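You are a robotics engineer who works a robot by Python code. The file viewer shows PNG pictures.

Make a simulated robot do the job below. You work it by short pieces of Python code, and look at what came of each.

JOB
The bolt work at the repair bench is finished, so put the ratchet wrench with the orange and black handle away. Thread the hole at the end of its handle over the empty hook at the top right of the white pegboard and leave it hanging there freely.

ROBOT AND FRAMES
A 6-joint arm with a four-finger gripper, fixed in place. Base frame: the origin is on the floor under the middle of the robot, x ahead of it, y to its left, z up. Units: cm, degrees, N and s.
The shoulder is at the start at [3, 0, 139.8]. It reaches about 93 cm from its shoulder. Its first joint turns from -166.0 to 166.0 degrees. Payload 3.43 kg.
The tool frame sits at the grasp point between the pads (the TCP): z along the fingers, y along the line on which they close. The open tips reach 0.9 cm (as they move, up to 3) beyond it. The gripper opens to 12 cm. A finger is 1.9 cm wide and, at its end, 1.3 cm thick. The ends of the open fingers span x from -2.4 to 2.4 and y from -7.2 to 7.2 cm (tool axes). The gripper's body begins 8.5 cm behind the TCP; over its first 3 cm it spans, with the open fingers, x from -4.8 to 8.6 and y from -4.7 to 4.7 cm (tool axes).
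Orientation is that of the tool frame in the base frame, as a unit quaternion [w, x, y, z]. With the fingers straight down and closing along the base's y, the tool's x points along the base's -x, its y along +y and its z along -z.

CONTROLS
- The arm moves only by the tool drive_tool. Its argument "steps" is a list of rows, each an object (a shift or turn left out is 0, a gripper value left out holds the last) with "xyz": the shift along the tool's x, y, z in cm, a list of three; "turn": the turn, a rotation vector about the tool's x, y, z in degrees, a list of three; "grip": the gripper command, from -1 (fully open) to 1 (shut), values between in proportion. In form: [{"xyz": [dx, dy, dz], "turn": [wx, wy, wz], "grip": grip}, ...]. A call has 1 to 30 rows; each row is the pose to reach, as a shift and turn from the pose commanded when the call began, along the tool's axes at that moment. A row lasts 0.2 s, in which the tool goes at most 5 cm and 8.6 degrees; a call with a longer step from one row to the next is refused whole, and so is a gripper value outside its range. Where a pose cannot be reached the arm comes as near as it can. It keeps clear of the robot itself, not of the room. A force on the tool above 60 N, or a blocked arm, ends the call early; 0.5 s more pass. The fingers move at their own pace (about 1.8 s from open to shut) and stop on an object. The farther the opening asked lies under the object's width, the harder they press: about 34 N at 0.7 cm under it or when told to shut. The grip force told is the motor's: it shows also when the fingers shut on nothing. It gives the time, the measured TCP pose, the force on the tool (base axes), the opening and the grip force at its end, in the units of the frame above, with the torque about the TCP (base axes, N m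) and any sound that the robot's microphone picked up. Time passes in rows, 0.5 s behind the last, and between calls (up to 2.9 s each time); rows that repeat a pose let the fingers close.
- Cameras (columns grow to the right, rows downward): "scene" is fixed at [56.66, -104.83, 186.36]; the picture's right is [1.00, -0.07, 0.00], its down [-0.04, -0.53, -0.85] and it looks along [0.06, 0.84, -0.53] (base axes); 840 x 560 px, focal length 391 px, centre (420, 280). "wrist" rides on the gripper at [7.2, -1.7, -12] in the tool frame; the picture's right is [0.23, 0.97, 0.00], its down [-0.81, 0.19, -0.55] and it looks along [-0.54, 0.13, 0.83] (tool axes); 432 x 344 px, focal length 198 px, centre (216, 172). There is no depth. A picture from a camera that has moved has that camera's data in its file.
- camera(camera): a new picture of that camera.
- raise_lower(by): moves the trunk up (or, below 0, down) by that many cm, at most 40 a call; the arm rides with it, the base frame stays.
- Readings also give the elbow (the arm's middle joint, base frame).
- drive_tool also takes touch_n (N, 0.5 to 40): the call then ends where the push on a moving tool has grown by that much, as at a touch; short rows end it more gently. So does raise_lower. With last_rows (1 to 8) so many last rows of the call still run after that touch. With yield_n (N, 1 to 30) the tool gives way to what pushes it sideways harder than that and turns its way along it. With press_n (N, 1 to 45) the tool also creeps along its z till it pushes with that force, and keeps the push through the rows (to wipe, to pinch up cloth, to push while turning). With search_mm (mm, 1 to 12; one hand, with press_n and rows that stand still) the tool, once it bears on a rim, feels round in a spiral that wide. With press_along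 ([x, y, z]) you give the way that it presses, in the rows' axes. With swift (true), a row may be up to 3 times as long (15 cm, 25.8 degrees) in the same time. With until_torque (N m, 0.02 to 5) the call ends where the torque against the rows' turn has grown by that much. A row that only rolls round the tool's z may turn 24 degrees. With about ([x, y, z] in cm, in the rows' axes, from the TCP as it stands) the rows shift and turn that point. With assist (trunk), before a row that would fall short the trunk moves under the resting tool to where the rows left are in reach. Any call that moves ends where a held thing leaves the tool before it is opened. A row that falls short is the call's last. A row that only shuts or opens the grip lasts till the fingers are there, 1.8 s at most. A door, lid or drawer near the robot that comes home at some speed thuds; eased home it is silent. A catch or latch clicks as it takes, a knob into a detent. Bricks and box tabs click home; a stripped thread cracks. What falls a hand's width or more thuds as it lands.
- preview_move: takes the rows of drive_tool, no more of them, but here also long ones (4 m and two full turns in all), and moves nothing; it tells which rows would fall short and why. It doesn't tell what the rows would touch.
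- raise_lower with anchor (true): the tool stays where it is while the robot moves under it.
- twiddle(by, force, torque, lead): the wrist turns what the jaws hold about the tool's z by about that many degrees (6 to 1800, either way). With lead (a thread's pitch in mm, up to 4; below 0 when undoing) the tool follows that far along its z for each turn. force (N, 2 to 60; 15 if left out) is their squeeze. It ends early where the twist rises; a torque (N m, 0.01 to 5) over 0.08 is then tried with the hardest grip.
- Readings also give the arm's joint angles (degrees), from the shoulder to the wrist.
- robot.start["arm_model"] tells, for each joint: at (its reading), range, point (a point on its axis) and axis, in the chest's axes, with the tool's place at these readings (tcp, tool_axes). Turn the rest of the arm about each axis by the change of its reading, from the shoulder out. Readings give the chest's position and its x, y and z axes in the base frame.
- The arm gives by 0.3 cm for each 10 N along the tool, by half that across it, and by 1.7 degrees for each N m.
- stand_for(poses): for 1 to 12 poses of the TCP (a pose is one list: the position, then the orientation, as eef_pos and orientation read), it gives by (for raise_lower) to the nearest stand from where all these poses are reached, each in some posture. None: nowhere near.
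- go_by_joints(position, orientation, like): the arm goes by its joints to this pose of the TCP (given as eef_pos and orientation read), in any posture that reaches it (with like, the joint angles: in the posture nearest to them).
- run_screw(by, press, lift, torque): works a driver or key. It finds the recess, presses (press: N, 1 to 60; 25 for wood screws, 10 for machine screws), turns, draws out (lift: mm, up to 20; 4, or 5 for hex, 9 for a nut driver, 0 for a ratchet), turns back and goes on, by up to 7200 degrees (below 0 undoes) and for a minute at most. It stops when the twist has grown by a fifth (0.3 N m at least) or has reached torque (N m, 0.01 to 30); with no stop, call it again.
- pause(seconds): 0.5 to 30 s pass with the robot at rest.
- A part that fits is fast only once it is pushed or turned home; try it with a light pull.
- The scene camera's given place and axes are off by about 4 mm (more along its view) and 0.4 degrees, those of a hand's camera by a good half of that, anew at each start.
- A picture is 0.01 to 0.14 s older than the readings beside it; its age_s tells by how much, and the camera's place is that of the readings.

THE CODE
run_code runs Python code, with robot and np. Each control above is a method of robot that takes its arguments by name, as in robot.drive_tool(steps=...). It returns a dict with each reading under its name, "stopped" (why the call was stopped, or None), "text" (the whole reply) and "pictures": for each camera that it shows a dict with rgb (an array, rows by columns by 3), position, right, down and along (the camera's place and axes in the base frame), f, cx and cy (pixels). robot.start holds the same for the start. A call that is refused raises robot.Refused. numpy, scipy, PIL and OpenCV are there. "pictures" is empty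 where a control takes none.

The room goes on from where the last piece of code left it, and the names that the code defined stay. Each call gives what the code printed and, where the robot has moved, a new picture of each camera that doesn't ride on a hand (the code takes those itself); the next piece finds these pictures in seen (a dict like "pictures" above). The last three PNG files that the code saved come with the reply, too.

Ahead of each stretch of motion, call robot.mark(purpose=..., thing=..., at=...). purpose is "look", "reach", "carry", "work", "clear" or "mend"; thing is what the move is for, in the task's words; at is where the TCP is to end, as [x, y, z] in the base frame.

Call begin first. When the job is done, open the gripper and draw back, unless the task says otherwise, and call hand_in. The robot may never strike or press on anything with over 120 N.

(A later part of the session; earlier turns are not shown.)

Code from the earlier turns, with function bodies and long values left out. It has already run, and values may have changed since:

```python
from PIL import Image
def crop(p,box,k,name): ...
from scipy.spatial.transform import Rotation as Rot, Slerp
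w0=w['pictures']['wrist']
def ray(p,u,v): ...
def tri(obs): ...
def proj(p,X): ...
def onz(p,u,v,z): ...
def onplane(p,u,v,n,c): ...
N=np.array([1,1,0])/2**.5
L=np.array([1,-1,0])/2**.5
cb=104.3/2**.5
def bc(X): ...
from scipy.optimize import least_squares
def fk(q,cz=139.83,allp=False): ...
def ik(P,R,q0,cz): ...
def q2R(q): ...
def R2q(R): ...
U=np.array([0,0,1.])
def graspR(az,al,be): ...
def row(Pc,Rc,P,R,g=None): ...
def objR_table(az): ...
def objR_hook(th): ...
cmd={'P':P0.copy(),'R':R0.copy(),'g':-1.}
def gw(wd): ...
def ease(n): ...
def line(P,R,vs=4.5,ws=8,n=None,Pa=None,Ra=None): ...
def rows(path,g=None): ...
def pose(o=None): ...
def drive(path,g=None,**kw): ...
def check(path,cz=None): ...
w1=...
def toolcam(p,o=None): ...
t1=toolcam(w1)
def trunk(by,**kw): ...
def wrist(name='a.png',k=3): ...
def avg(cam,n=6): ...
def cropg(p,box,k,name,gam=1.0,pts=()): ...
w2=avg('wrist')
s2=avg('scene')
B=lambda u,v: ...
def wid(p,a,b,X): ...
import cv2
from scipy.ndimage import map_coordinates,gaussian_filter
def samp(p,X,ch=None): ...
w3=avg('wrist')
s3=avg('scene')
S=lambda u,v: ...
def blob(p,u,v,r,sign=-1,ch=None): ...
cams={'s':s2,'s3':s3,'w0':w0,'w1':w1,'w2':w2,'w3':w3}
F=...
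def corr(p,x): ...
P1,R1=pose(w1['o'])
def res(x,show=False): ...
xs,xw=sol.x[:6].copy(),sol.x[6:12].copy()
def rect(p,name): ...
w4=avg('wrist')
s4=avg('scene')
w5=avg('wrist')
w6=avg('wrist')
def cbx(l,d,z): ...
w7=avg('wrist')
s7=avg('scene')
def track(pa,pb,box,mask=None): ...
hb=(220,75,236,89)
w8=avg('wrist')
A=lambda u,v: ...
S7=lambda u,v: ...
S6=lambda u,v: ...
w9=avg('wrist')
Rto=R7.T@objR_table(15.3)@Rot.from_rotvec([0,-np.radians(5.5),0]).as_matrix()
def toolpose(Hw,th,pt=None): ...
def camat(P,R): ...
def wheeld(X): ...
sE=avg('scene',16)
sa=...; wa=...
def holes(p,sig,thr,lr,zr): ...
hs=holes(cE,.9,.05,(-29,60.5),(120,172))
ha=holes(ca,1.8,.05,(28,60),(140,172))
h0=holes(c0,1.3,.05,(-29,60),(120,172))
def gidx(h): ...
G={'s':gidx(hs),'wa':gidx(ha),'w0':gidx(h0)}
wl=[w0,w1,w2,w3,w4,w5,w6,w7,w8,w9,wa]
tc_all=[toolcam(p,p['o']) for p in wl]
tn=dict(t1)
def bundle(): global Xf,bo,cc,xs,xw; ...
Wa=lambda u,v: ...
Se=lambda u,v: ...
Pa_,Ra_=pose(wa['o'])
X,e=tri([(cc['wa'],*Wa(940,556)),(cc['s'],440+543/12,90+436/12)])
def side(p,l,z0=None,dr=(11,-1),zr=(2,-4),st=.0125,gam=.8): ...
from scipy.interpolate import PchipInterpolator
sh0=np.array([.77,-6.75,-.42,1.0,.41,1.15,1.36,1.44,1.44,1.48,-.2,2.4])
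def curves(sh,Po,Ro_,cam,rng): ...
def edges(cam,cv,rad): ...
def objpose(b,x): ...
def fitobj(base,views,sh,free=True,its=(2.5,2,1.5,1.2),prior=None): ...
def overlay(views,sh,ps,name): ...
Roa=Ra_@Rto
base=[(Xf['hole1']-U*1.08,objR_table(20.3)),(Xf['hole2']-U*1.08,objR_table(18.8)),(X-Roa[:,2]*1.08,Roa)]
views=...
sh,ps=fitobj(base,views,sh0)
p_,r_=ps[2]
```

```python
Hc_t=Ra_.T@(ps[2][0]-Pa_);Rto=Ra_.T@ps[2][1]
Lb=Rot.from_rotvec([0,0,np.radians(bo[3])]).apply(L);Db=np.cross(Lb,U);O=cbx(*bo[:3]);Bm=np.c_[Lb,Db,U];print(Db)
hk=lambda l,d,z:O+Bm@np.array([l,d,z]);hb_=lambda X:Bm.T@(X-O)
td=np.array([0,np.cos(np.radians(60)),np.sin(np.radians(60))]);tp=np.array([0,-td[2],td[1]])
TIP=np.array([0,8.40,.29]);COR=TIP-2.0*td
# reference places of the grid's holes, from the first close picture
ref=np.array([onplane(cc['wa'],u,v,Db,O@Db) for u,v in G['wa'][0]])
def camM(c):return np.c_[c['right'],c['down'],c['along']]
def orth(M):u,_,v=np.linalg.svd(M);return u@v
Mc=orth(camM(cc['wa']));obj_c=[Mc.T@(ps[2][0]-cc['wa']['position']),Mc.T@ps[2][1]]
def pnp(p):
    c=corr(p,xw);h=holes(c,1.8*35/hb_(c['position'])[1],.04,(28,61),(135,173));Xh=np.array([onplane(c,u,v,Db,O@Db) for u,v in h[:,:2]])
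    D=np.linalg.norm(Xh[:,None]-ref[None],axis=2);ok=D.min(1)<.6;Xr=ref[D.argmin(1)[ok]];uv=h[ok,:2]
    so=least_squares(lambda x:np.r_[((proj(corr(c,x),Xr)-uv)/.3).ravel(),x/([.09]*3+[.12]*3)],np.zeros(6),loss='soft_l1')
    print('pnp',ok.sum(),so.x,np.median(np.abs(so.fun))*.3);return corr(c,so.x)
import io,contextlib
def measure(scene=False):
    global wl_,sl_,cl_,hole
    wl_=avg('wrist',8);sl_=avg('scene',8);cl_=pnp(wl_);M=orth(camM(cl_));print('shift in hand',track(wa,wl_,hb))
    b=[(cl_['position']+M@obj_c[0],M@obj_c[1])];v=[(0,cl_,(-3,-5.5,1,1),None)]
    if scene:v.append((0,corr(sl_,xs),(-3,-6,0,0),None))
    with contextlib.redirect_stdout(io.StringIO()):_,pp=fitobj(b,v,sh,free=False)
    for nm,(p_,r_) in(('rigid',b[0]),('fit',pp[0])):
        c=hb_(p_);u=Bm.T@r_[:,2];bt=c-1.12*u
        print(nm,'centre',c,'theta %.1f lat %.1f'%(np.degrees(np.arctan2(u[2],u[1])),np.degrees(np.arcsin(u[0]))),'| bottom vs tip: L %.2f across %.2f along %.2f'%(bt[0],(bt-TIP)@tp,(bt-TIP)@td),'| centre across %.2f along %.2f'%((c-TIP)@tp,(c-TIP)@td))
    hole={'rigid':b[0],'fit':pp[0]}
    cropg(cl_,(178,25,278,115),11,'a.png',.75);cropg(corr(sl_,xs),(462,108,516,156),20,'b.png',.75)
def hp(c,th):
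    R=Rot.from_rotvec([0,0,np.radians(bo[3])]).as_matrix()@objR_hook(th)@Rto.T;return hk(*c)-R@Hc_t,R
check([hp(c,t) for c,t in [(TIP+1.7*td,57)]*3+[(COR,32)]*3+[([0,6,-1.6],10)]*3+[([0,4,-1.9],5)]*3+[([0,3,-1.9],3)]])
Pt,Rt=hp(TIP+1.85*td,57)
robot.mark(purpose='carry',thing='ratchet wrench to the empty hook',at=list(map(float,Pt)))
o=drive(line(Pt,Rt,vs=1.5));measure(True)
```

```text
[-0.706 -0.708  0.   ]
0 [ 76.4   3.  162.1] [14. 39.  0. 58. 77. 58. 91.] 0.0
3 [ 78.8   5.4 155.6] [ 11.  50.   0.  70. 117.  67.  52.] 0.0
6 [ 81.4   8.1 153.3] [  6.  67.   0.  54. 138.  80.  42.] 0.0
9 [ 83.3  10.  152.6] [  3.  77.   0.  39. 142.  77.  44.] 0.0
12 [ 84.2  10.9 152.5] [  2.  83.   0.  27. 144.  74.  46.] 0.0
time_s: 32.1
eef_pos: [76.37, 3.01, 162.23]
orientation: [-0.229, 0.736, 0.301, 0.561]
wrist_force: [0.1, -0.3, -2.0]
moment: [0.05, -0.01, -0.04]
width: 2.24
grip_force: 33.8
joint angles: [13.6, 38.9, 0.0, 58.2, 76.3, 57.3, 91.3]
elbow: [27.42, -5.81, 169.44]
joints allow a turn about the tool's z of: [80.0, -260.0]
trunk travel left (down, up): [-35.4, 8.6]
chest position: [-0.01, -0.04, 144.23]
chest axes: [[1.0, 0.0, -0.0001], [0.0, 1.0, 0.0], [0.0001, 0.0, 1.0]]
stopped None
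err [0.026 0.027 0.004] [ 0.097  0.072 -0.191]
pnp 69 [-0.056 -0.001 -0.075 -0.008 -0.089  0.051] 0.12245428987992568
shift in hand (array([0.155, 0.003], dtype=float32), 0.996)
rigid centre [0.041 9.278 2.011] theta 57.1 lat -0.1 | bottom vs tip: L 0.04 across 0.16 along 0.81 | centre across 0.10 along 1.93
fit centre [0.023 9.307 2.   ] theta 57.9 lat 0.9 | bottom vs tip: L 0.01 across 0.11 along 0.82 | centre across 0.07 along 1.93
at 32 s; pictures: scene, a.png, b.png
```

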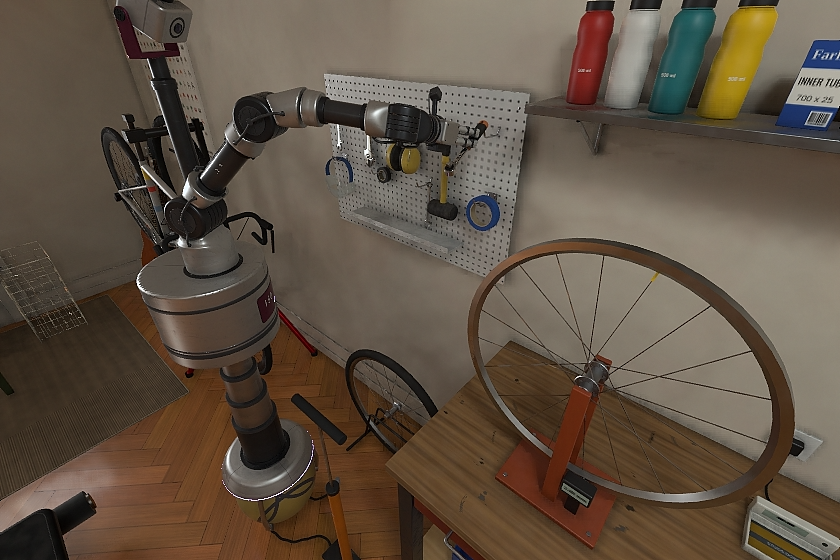

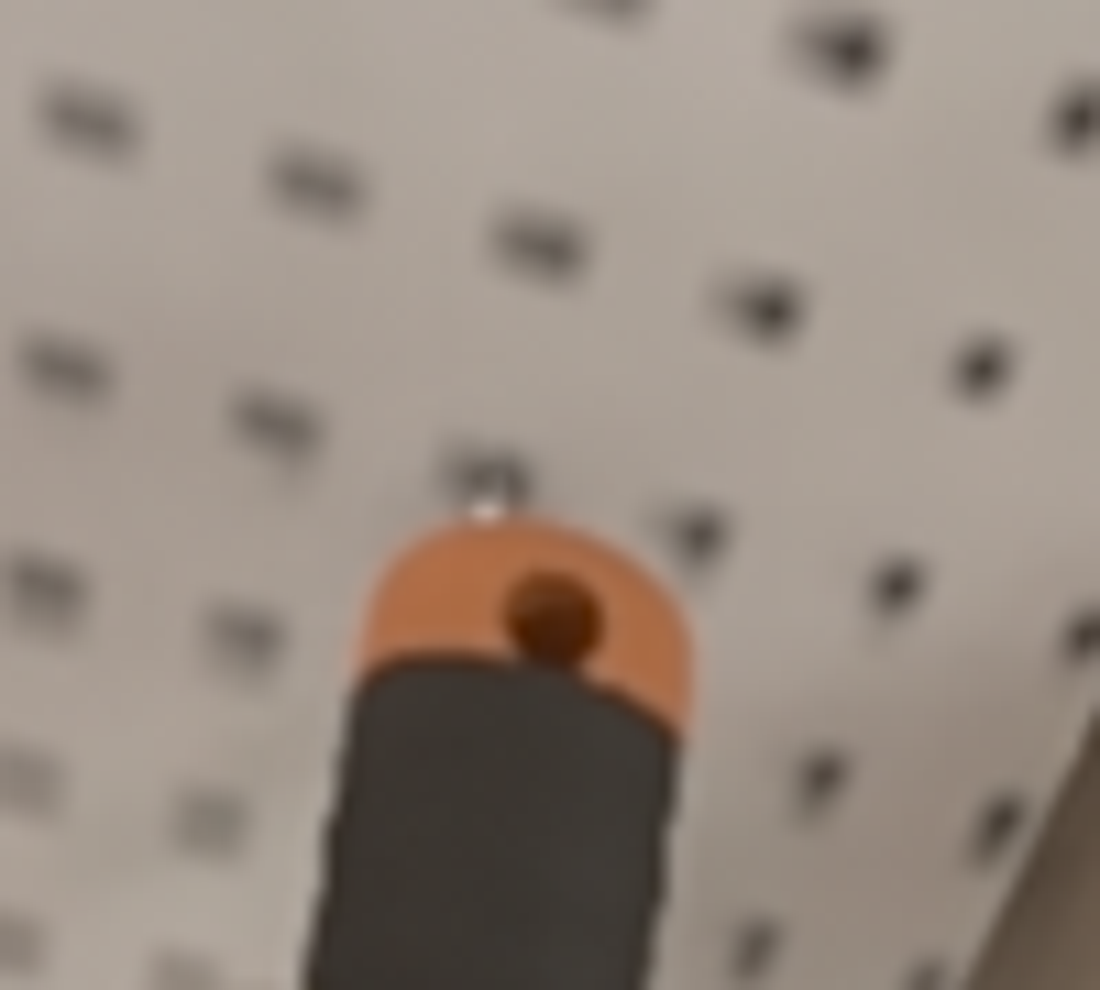

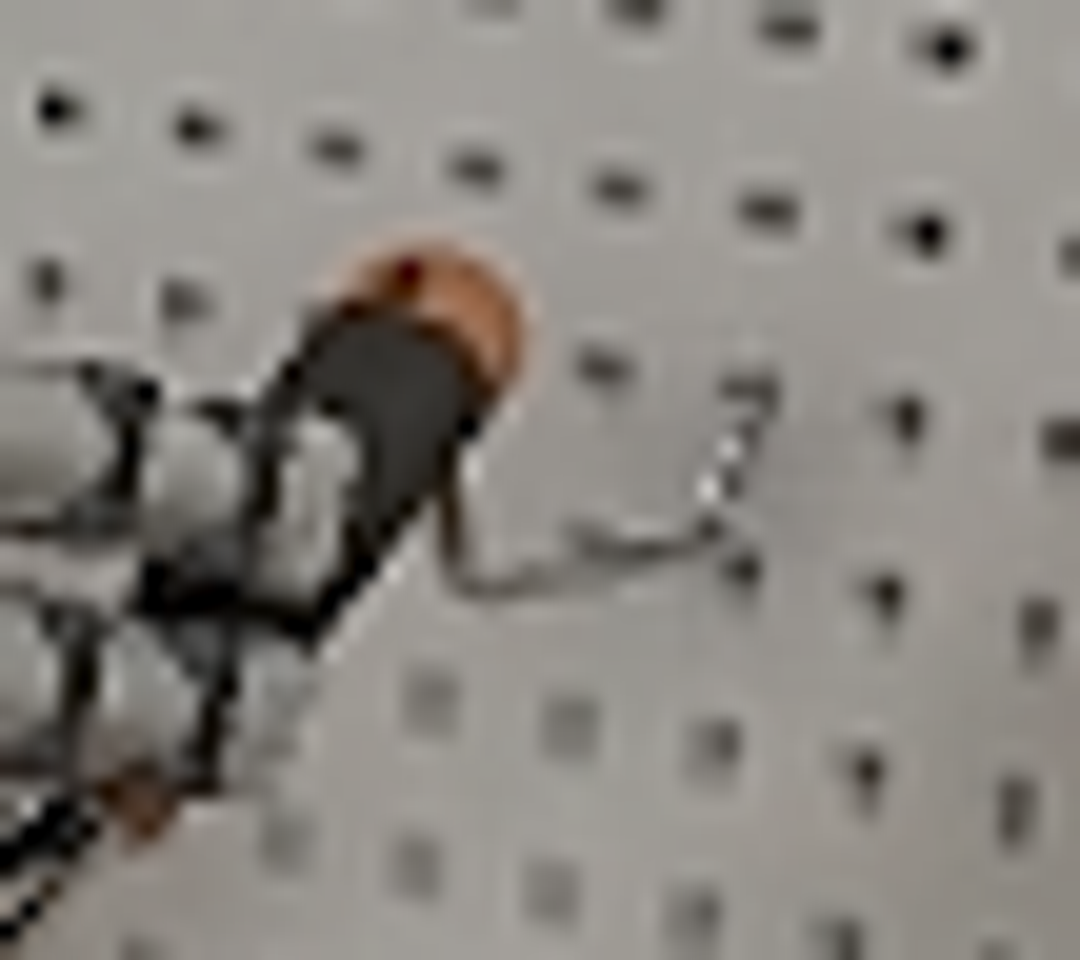

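```python
off=-0.1*tp+np.array([-.03,0,0])
path=[hp(TIP+a_*td+off,57) for a_ in np.arange(1.65,-.41,-.2)]
robot.mark(purpose='work',thing='ratchet hole over the empty hook',at=list(map(float,path[-1][0])))
o=drive(path+[path[-1]]*2,touch_n=2.0);measure(True)
```

```text
time_s: 34.8
eef_pos: [77.01, 3.8, 160.47]
orientation: [-0.227, 0.737, 0.301, 0.561]
wrist_force: [0.0, -0.2, -3.5]
mean force: [-0.04, 0.24, -2.28]
moment: [0.06, -0.06, 0.03]
width: 2.24
grip_force: 33.9
joint angles: [12.7, 40.2, 0.0, 59.5, 77.9, 55.9, 88.5]
elbow: [27.87, -5.87, 168.94]
joints allow a turn about the tool's z of: [80.0, -260.0]
trunk travel left (down, up): [-35.4, 8.6]
chest position: [-0.0, -0.04, 144.23]
chest axes: [[1.0, 0.0, -0.0002], [0.0, 1.0, 0.0], [0.0002, 0.0, 1.0]]
stopped None
err [-0.028  0.078  0.199] [-0.098  0.067 -0.355]
pnp 71 [ 0.028 -0.011 -0.072 -0.036 -0.042  0.096] 0.1301999617912628
shift in hand (array([ 0.138, -0.038], dtype=float32), 0.995)
rigid centre [0.015 8.296 0.042] theta 57.1 lat -0.2 | bottom vs tip: L 0.02 across 0.02 along -1.39 | centre across -0.03 along -0.27
fit centre [0.005 8.332 0.044] theta 57.8 lat 0.3 | bottom vs tip: L -0.00 across -0.02 along -1.37 | centre across -0.06 along -0.25
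at 35 s; pictures: scene, a.png, b.png
```

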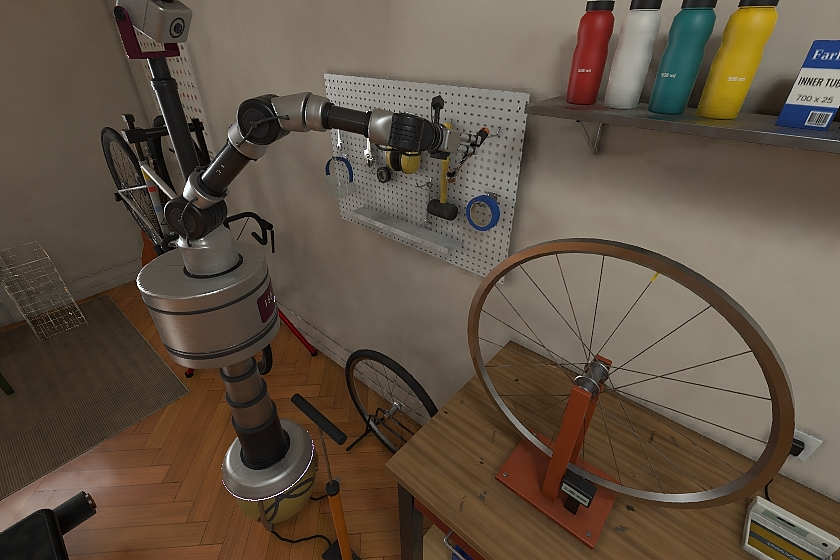

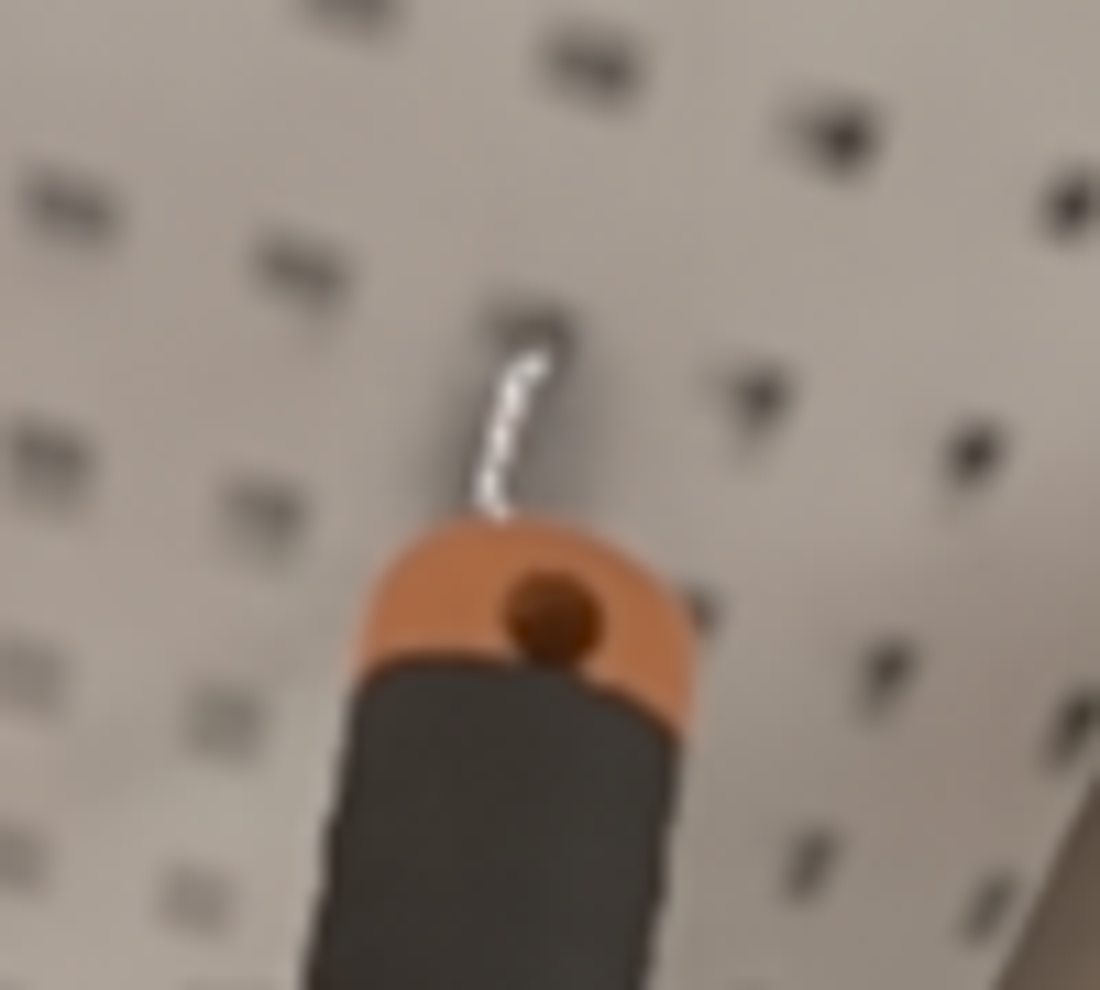

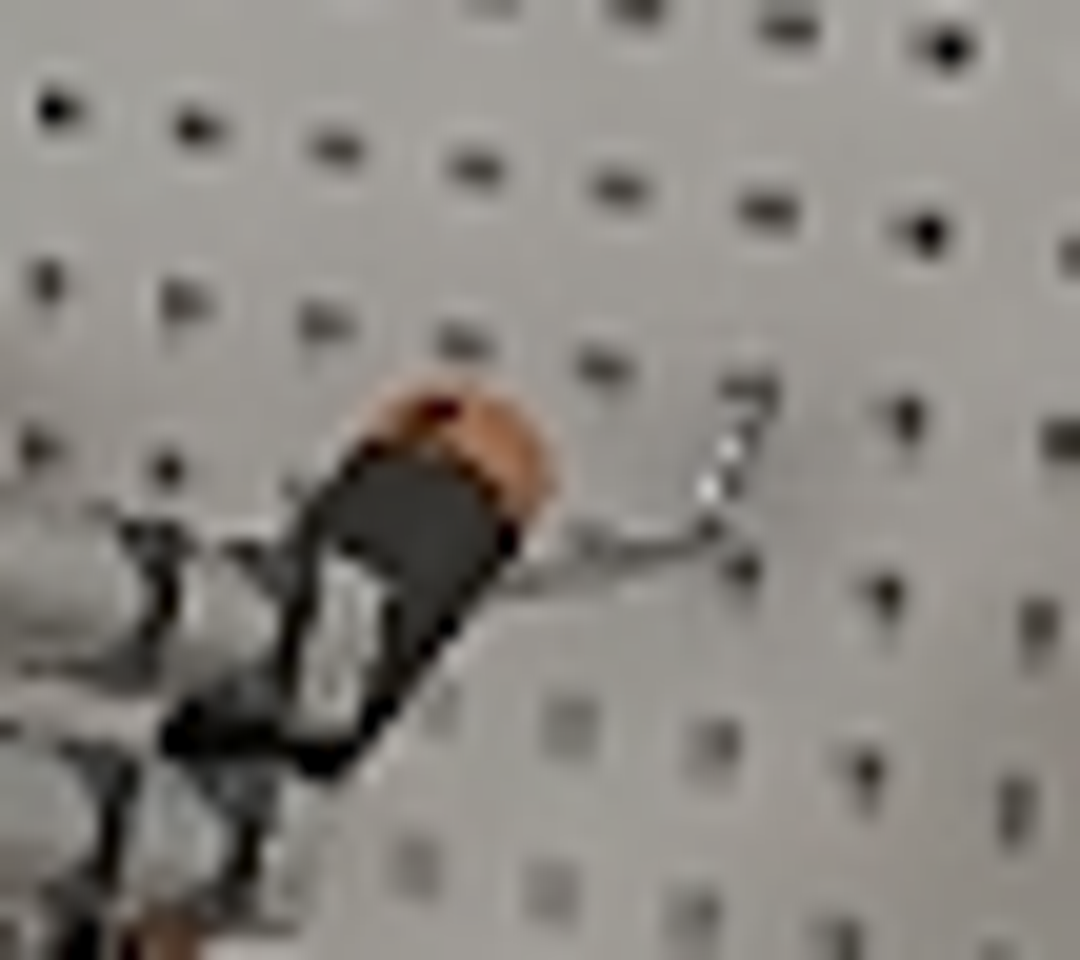

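```python
def wire(rho=.5,a1=60,a2=4.5):
    ds=.01;S_=np.arange(-1.5,8,ds);tl=rho*np.tan(np.radians(a1-a2)/2);s1_=2.0-tl;s2_=s1_+rho*np.radians(a1-a2)
    an=np.radians(np.interp(S_,[s1_,s2_],[a1,a2]));p=-np.cumsum(np.c_[np.cos(an),np.sin(an)],0)*ds
    return S_,p-p[150]+TIP[1:]
def best(s_,h=.9):
    S_,p=wire();q=p[(np.abs(S_-s_)<=h*1.08)];bst=None
    for th in np.arange(0,62,.25):
        n=np.array([-np.sin(np.radians(th)),np.cos(np.radians(th))]);v=q@n
        if bst is None or np.ptp(v)<bst[0]:bst=(np.ptp(v),th,n,(v.max()+v.min())/2)
    m=(q[0]+q[-1])/2;c=m+bst[2]*(bst[3]-m@bst[2]);return np.r_[0,c],min(bst[1],57),bst[0]/2
for s_ in np.arange(.4,3.4,.2):print(round(s_,1),*best(s_))
off=np.array([-.03,.02,-.13])
def seg(a,b,st=.1,dth=0):return [hp(best(s_)[0]+off,best(s_)[1]+dth) for s_ in np.arange(a,b+1e-6,st)]
path=seg(.5,1.1,.2)+seg(1.2,1.6)
o=drive(path+[path[-1]]*2,touch_n=2.5);measure(True)
```

```text
0.4 [ 0.     8.2   -0.056] 57 3.9968028886505635e-15
0.6 [ 0.    8.1  -0.23] 57 3.9968028886505635e-15
0.8 [ 0.     7.999 -0.402] 57 0.0007221713129403895
1.0 [ 0.     7.897 -0.57 ] 57 0.024870350175717704
1.2 [ 0.     7.793 -0.721] 54.75 0.07306252749867914
1.4 [ 0.     7.681 -0.859] 49.25 0.12656623718450533
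1.6 [ 0.     7.551 -0.992] 43.5 0.1670175343097049
1.8 [ 0.     7.403 -1.117] 37.5 0.19160893141685298
2.0 [ 0.     7.24  -1.228] 31.5 0.19834883688770377
2.2 [ 0.     7.067 -1.322] 25.5 0.1875009868005577
2.4 [ 0.     6.89  -1.397] 19.5 0.15793649450270686
2.6 [ 0.     6.714 -1.452] 13.75 0.1139323105437493
2.8 [ 0.     6.543 -1.492] 8.75 0.05852554198665394
3.0 [ 0.     6.357 -1.518] 5.5 0.015592475478634515
3.2 [ 0.     6.16  -1.536] 4.5 6.661338147750939e-15
time_s: 37.3
eef_pos: [77.88, 4.54, 157.9]
orientation: [-0.259, 0.676, 0.276, 0.632]
wrist_force: [0.0, 0.3, -2.6]
moment: [0.02, 0.0, 0.03]
width: 2.24
grip_force: 34.1
joint angles: [12.6, 42.9, 0.0, 67.7, 98.6, 57.9, 68.1]
elbow: [29.11, -5.75, 167.53]
joints allow a turn about the tool's z of: [100.0, -240.0]
trunk travel left (down, up): [-35.3, 8.7]
chest position: [0.01, -0.06, 144.23]
chest axes: [[1.0, 0.0, -0.0002], [0.0, 1.0, 0.0002], [0.0002, -0.0002, 1.0]]
stopped in row 10: the force on the tool changed by as much as was asked; the commanded pose now lies on the row's line, as far along as the tool got
stopped stopped in row 10: the force on the tool changed by as much as was asked; the commanded pose now lies on the row's line, as far along as the tool got
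err [-0.127 -0.154  0.562] [-1.261  1.456 -0.136]
pnp 70 [-0.043  0.023 -0.036 -0.033 -0.025 -0.08 ] 0.08873299547880009
shift in hand (array([0.445, 0.931], dtype=float32), 0.984)
rigid centre [ 0.03   7.698 -0.904] theta 45.6 lat 0.0 | bottom vs tip: L 0.03 across 0.29 along -2.47 | centre across 0.01 along -1.39
fit centre [ 0.075  7.637 -1.033] theta 47.6 lat 0.4 | bottom vs tip: L 0.07 across 0.24 along -2.62 | centre across -0.00 along -1.53
at 37 s; pictures: scene, a.png, b.png
```

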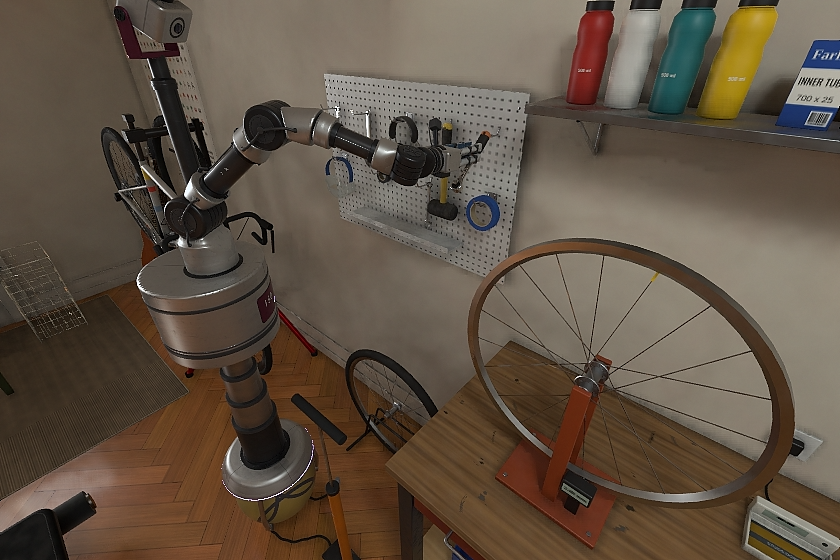

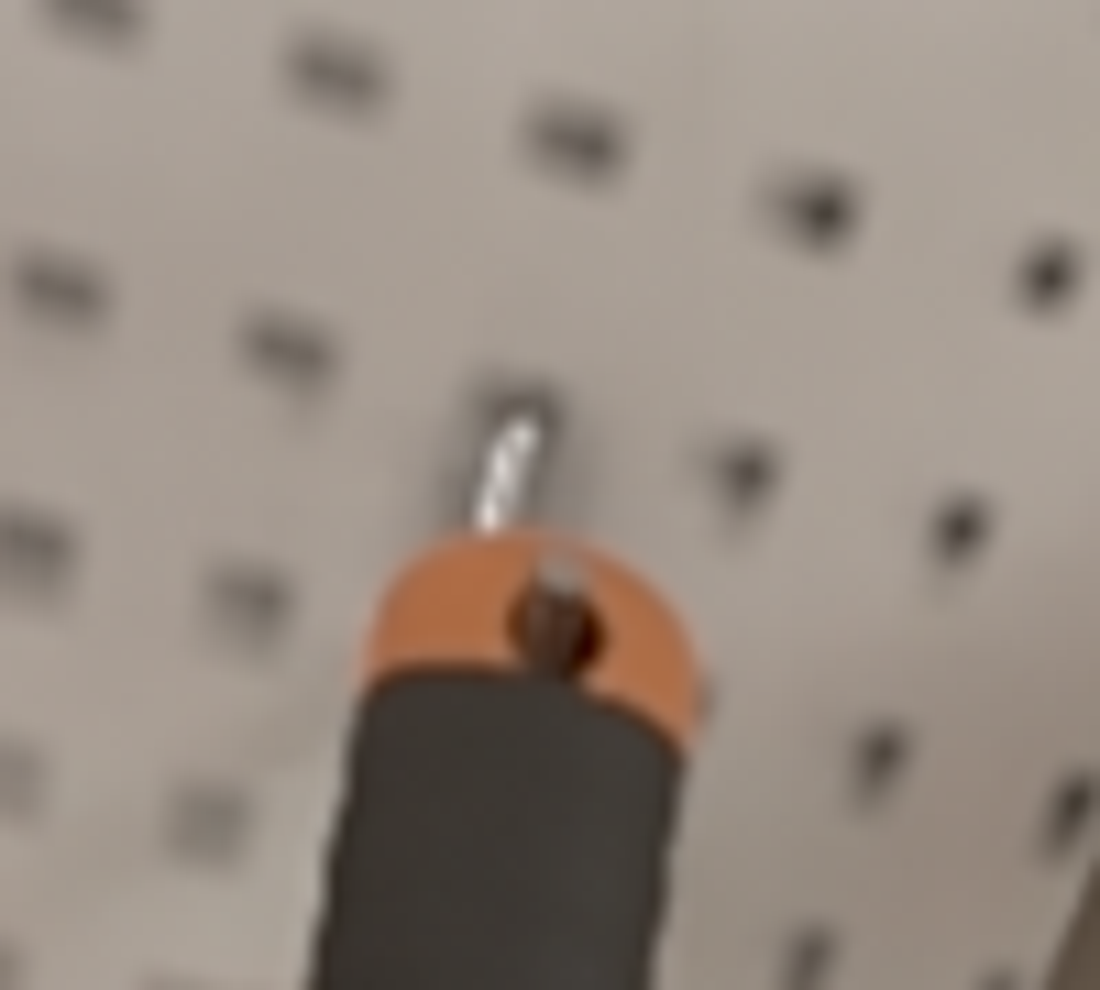

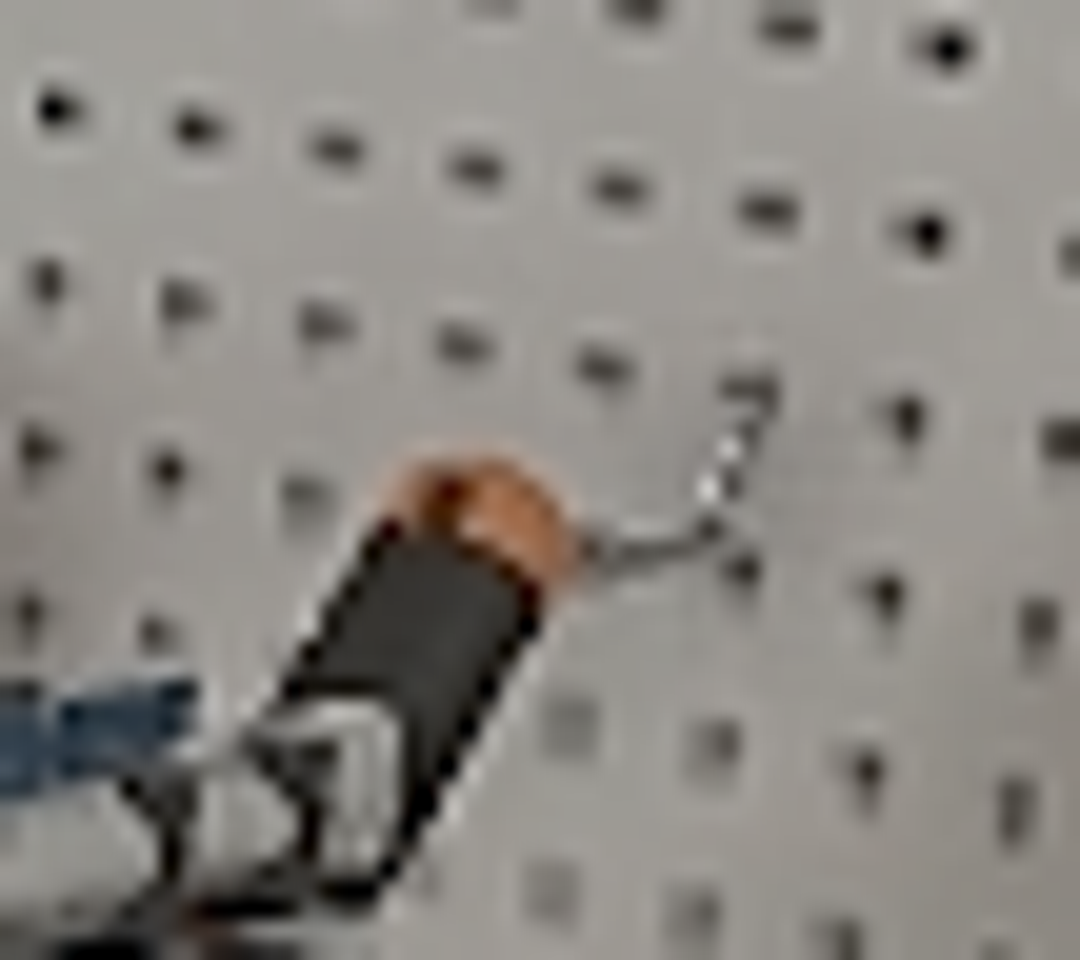

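```python
o_,d_=ray(cl_,178+563/11,25+578/11);ob,db=hb_(o_),Bm.T@d_;t_=((TIP-ob)@tp)/(db@tp);print('tip face',ob+db*t_,(ob+db*t_-TIP)@td)
F0=np.array([0,0.05,-2.4]);log=[]
def state(k='fit'):
    p_,r_=hole[k];u=Bm.T@r_[:,2];return hb_(p_),np.degrees(np.arctan2(u[2],u[1]))
def relpath(lst):
    # lst of (shift of the hole centre in board axes, change of theta)
    P,R=cmd['P'],cmd['R'];c=P+R@Hc_t;out=[]
    for dc,dth in lst:
        T=Rot.from_rotvec(-Lb*np.radians(dth)).as_matrix();out.append((c+Bm@np.array(dc)+T@(P-c),T@R))
    return out
def report(o):
    f=Bm.T@(np.array(o.get('mean force',o['wrist_force']))-F0);c,th=state();t=np.radians(th)
    print('contact force L,d,z',f,' along u %.2f along a %.2f'%(f[1]*np.cos(t)+f[2]*np.sin(t),-f[1]*np.sin(t)+f[2]*np.cos(t)),'M',Bm.T@np.array(o['moment']));log.append((c,th,f))
def step(du,da,dth,dl=0,n=3,hold=4,**kw):
    t=np.radians(state()[1]+dth/2);dc=np.array([dl,du*np.cos(t)-da*np.sin(t),du*np.sin(t)+da*np.cos(t)])
    path=relpath([(dc*k/n,dth*k/n) for k in range(1,n+1)])
    o=drive(path+[path[-1]]*hold,**kw);measure(True);report(o);return o
pt=relpath([([0,0,0],-5)])[0];u=Bm.T@(pt[1]@Rto)[:,2];print(np.degrees(np.arctan2(u[2],u[1])))
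o=step(-.25,0.0,-4.5,n=4,touch_n=7)
```

```text
tip face [0.027 8.34  0.186] -0.12064381177497606
40.42096750988794
time_s: 39.1
eef_pos: [78.15, 4.8, 157.12]
orientation: [-0.269, 0.653, 0.265, 0.657]
wrist_force: [-1.2, -1.3, -1.1]
mean force: [-1.16, -1.9, -1.44]
moment: [-0.06, 0.09, -0.04]
width: 2.24
grip_force: 33.5
joint angles: [12.2, 44.4, 0.0, 69.5, 105.4, 59.9, 62.0]
elbow: [29.55, -5.85, 166.76]
joints allow a turn about the tool's z of: [110.0, -230.0]
trunk travel left (down, up): [-35.3, 8.7]
chest position: [-0.02, -0.08, 144.23]
chest axes: [[1.0, 0.0, 0.0], [0.0, 1.0, 0.0003], [0.0, -0.0003, 1.0]]
stopped None
err [-0.056 -0.067 -0.007] [-0.138  0.221 -0.14 ]
pnp 74 [ 0.032 -0.071 -0.023  0.026 -0.041 -0.073] 0.10988663643425282
shift in hand (array([0.517, 0.654], dtype=float32), 0.955)
rigid centre [ 0.022  7.649 -1.011] theta 41.3 lat -0.1 | bottom vs tip: L 0.02 across 0.36 along -2.56 | centre across -0.00 along -1.50
fit centre [ 0.072  7.574 -1.114] theta 42.7 lat 0.1 | bottom vs tip: L 0.07 across 0.35 along -2.70 | centre across 0.01 along -1.63
contact force L,d,z [0.555 2.2   0.96 ]  along u 2.27 along a -0.79 M [-0.106 -0.021 -0.04 ]
at 39 s; pictures: scene, a.png, b.png
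```

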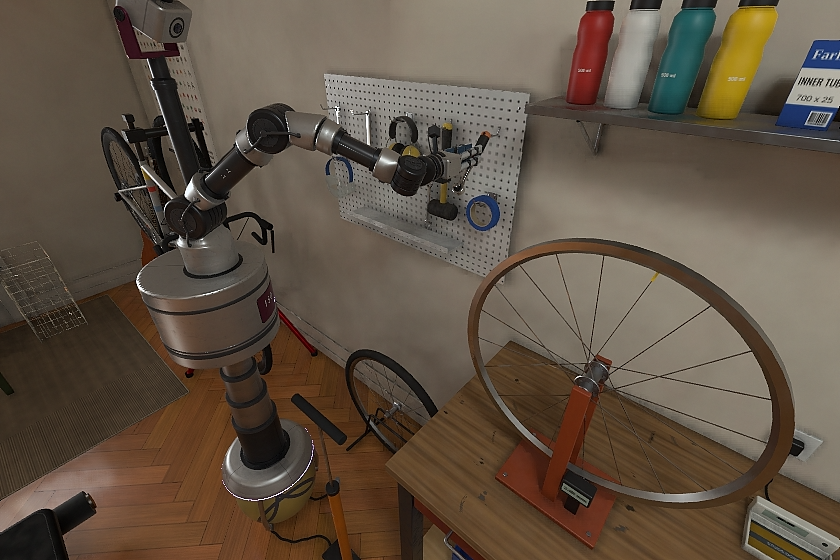

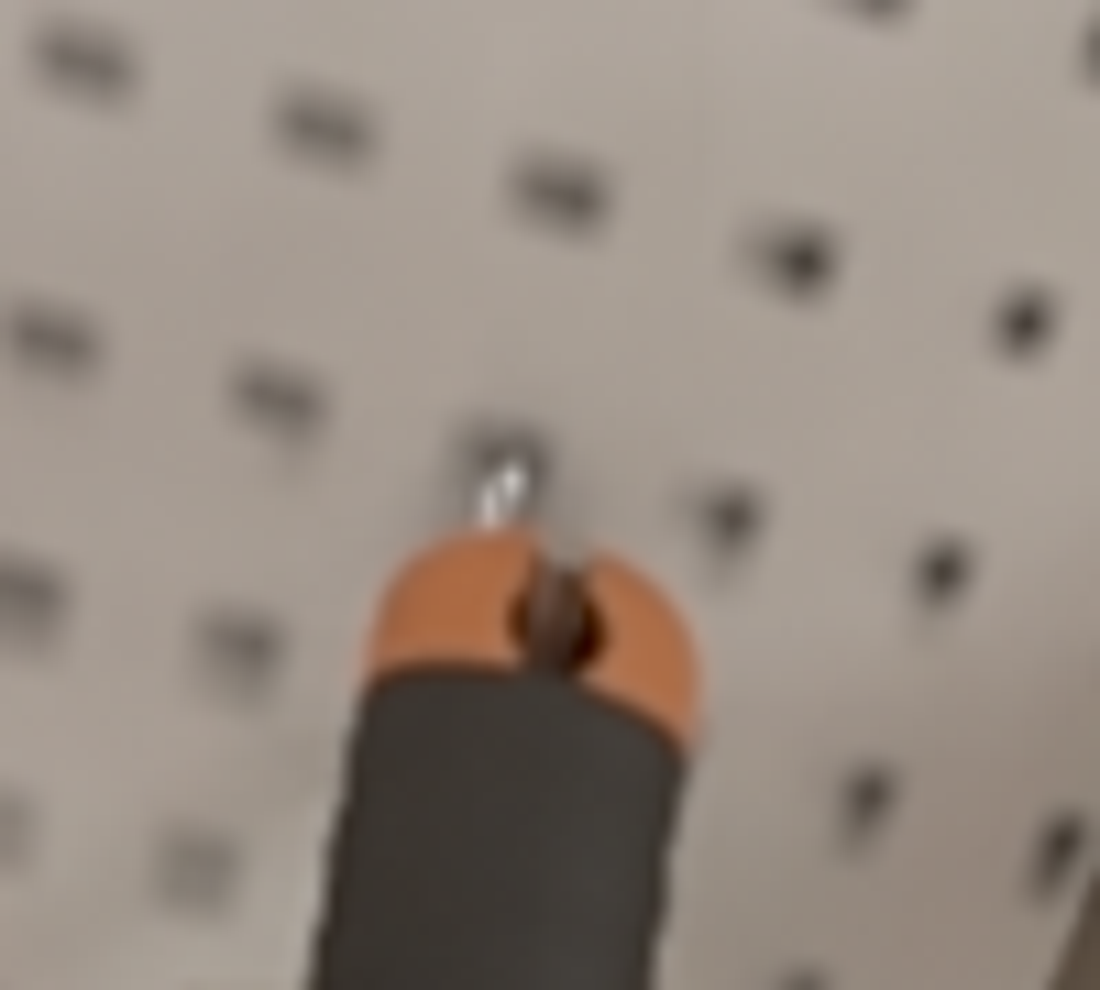

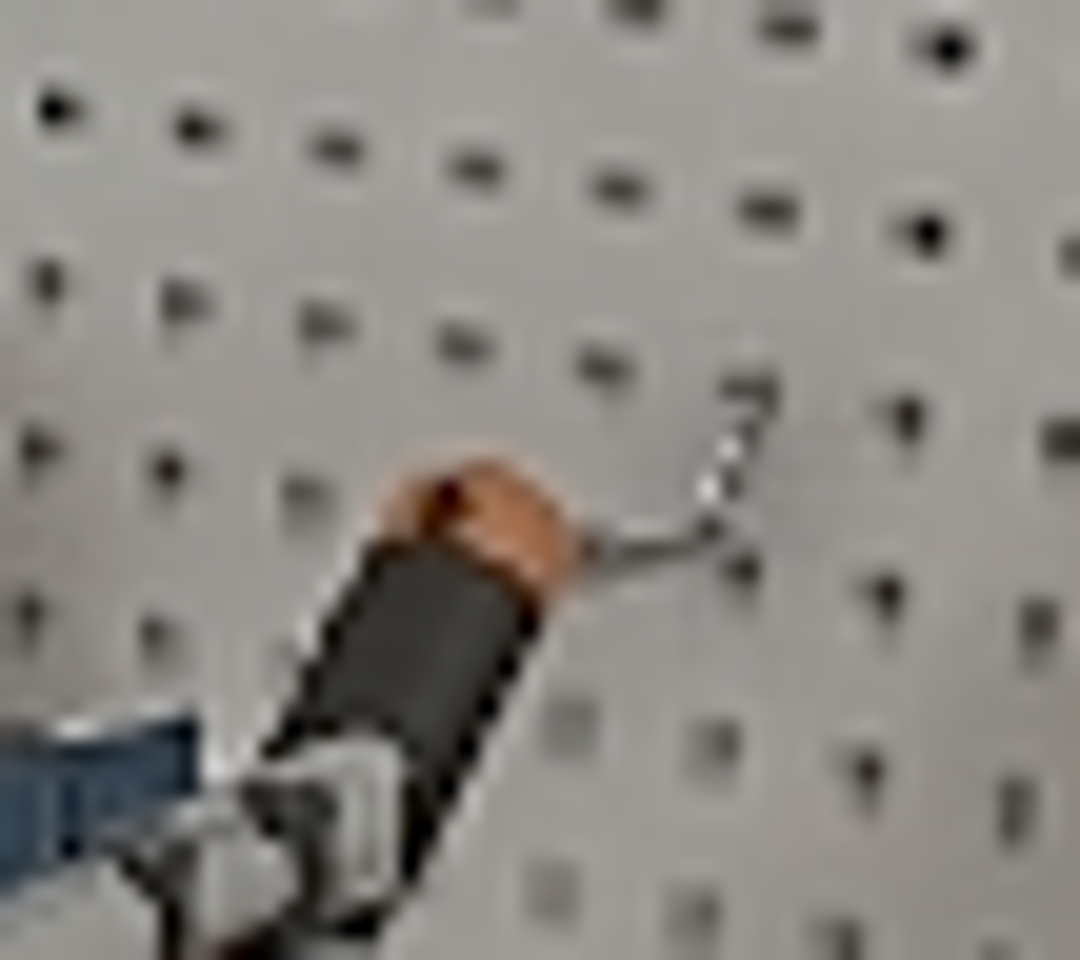

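```python
hb=(211,78,224,88)
o=step(-.25,-0.02,-0.5,n=3,touch_n=7)
```

```text
time_s: 40.7
eef_pos: [78.28, 4.87, 157.18]
orientation: [-0.27, 0.649, 0.264, 0.66]
wrist_force: [-3.8, -3.4, 2.2]
mean force: [-3.6, -3.16, 2.06]
moment: [0.01, -0.01, 0.02]
width: 2.24
grip_force: 33.7
joint angles: [12.2, 45.0, 0.0, 69.1, 106.0, 60.3, 61.5]
elbow: [29.92, -5.96, 166.61]
joints allow a turn about the tool's z of: [110.0, -230.0]
trunk travel left (down, up): [-35.3, 8.7]
chest position: [-0.09, -0.04, 144.19]
chest axes: [[1.0, 0.0, 0.0007], [0.0, 1.0, 0.0005], [-0.0007, -0.0005, 1.0]]
stopped None
err [-0.071 -0.143  0.302] [-0.127  0.11  -0.111]
pnp 74 [ 0.099 -0.113  0.005  0.017 -0.008  0.055] 0.09664057833535367
shift in hand (array([0.291, 0.766], dtype=float32), 0.995)
rigid centre [ 0.019  7.646 -1.017] theta 40.7 lat -0.0 | bottom vs tip: L 0.02 across 0.37 along -2.57 | centre across -0.00 along -1.51
fit centre [ 0.069  7.579 -1.118] theta 42.2 lat 0.2 | bottom vs tip: L 0.07 across 0.35 along -2.70 | centre across 0.01 along -1.63
contact force L,d,z [-0.284  4.815  4.46 ]  along u 6.56 along a 0.07 M [0.014 0.    0.02 ]
at 41 s; pictures: scene, a.png, b.png
```

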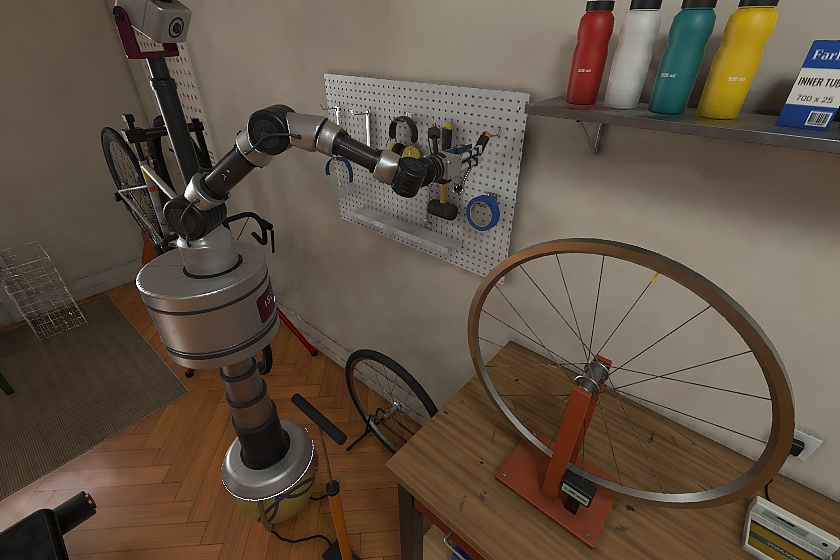

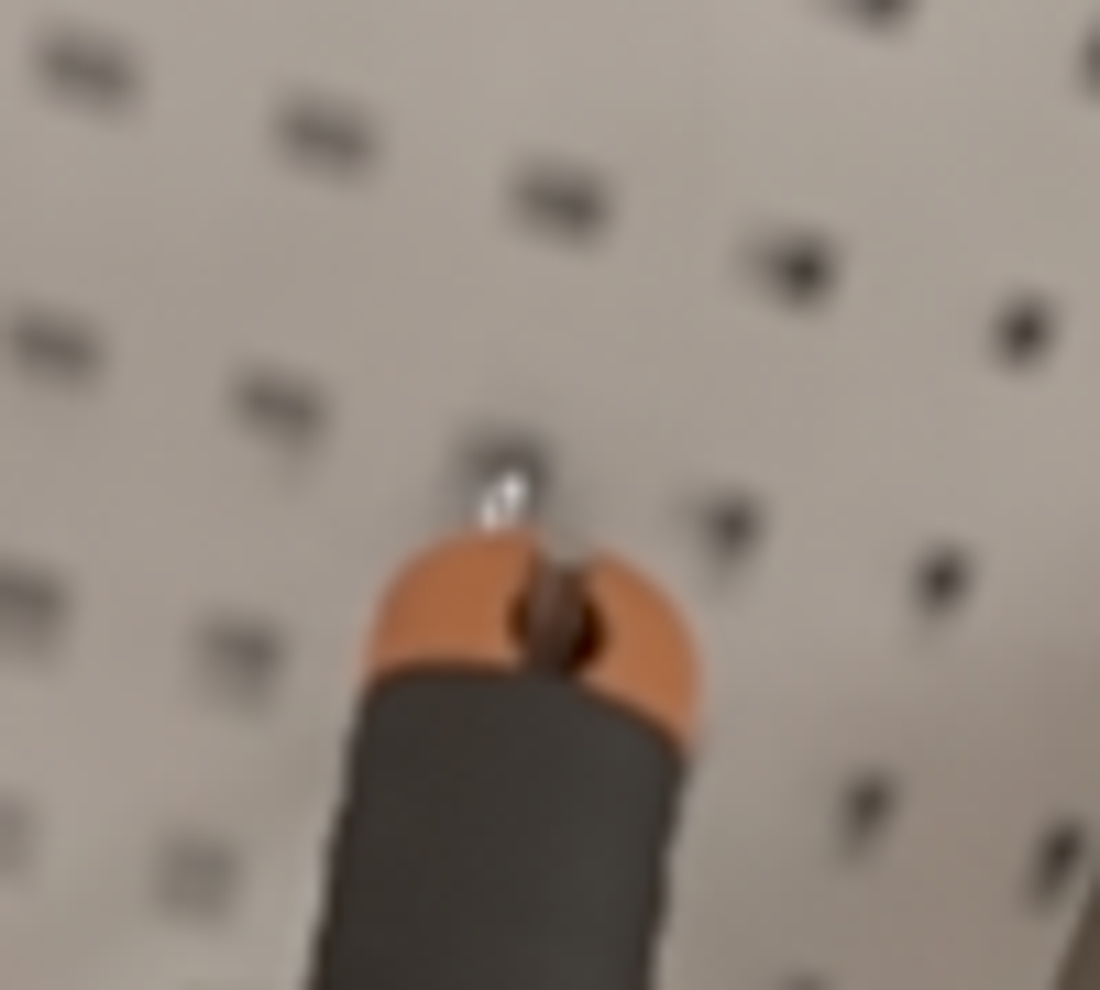

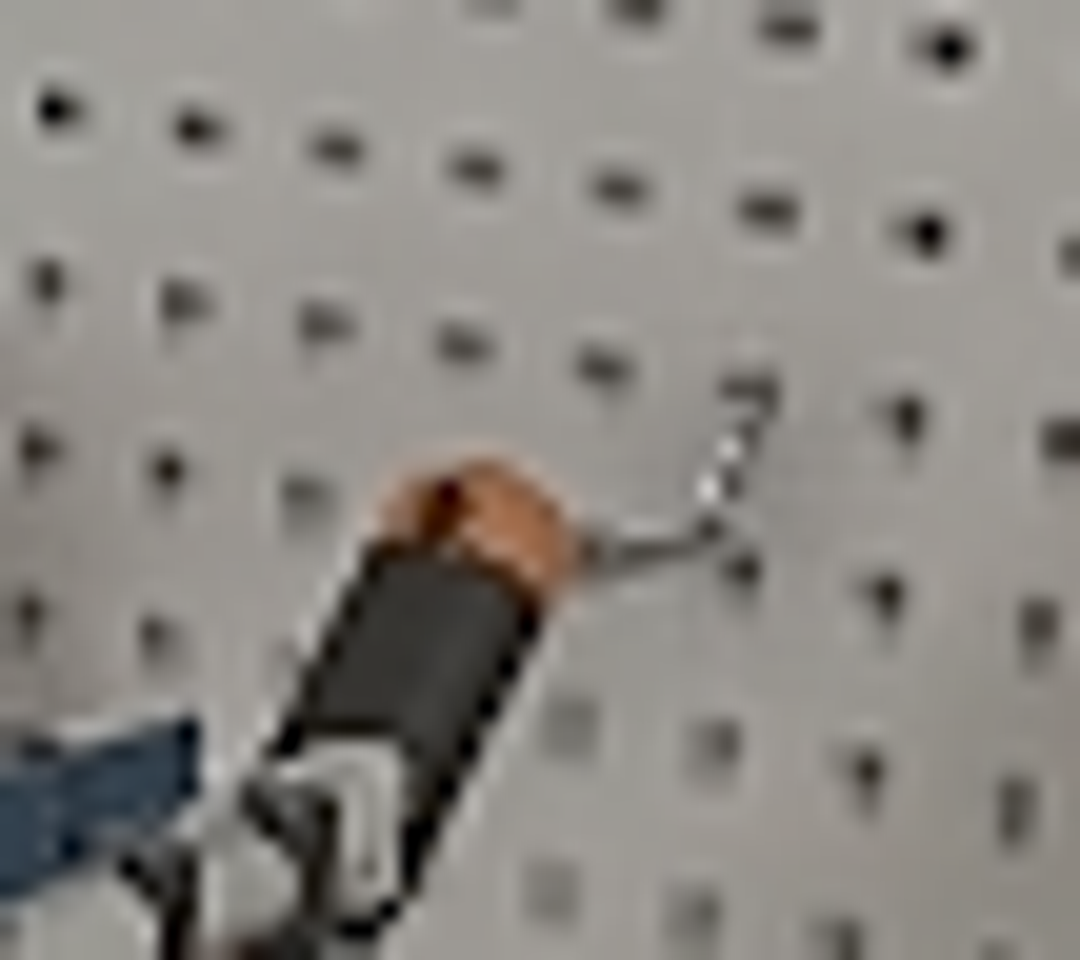

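```python
def report(o):
    f=Bm.T@(np.array(o.get('mean force',o['wrist_force']))-F0);c,th=state();t=np.radians(th)
    P,R=pose(o);Mh=Bm.T@np.array(o['moment'])-np.cross(c-hb_(P),f)-np.cross(Bm.T@(R@(Hc_t-Rto[:,0]*11)),[0,0,-2.4])
    print('contact force L,d,z',f,' along u %.2f along a %.2f'%(f[1]*np.cos(t)+f[2]*np.sin(t),-f[1]*np.sin(t)+f[2]*np.cos(t)),'couple at hole',Mh);log.append((c,th,f,Mh))
report(o)
o=step(-.03,0.0,2.2,n=3)
```

```text
contact force L,d,z [-0.284  4.815  4.46 ]  along u 6.56 along a 0.07 couple at hole [50.002  1.064  2.314]
time_s: 42.2
eef_pos: [78.21, 4.89, 157.27]
orientation: [-0.267, 0.659, 0.27, 0.649]
wrist_force: [-2.6, -3.3, -1.4]
mean force: [-1.94, -2.67, -1.37]
moment: [0.09, -0.03, -0.02]
width: 2.24
grip_force: 34.1
joint angles: [12.2, 44.3, 0.0, 68.6, 103.4, 59.1, 63.7]
elbow: [29.83, -5.74, 166.9]
joints allow a turn about the tool's z of: [100.0, -230.0]
trunk travel left (down, up): [-35.3, 8.7]
chest position: [0.06, -0.18, 144.21]
chest axes: [[1.0, 0.0, 0.0002], [0.0, 1.0, 0.0004], [-0.0002, -0.0004, 1.0]]
stopped None
err [-0.052 -0.033  0.125] [ 0.112 -0.144  0.147]
pnp 74 [-0.08  -0.018 -0.004  0.048 -0.039 -0.001] 0.10051524925837896
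shift in hand (array([ 0.487, -0.176], dtype=float32), 0.996)
rigid centre [ 0.014  7.456 -1.168] theta 42.6 lat -0.1 | bottom vs tip: L 0.02 across 0.42 along -2.80 | centre across 0.09 along -1.73
fit centre [ 0.069  7.557 -1.13 ] theta 42.5 lat 0.1 | bottom vs tip: L 0.07 across 0.36 along -2.72 | centre across 0.02 along -1.65
contact force L,d,z [0.546 3.296 1.03 ]  along u 3.13 along a -1.47 couple at hole [19.449 -1.819 -4.08 ]
at 42 s; pictures: scene, a.png, b.png
```

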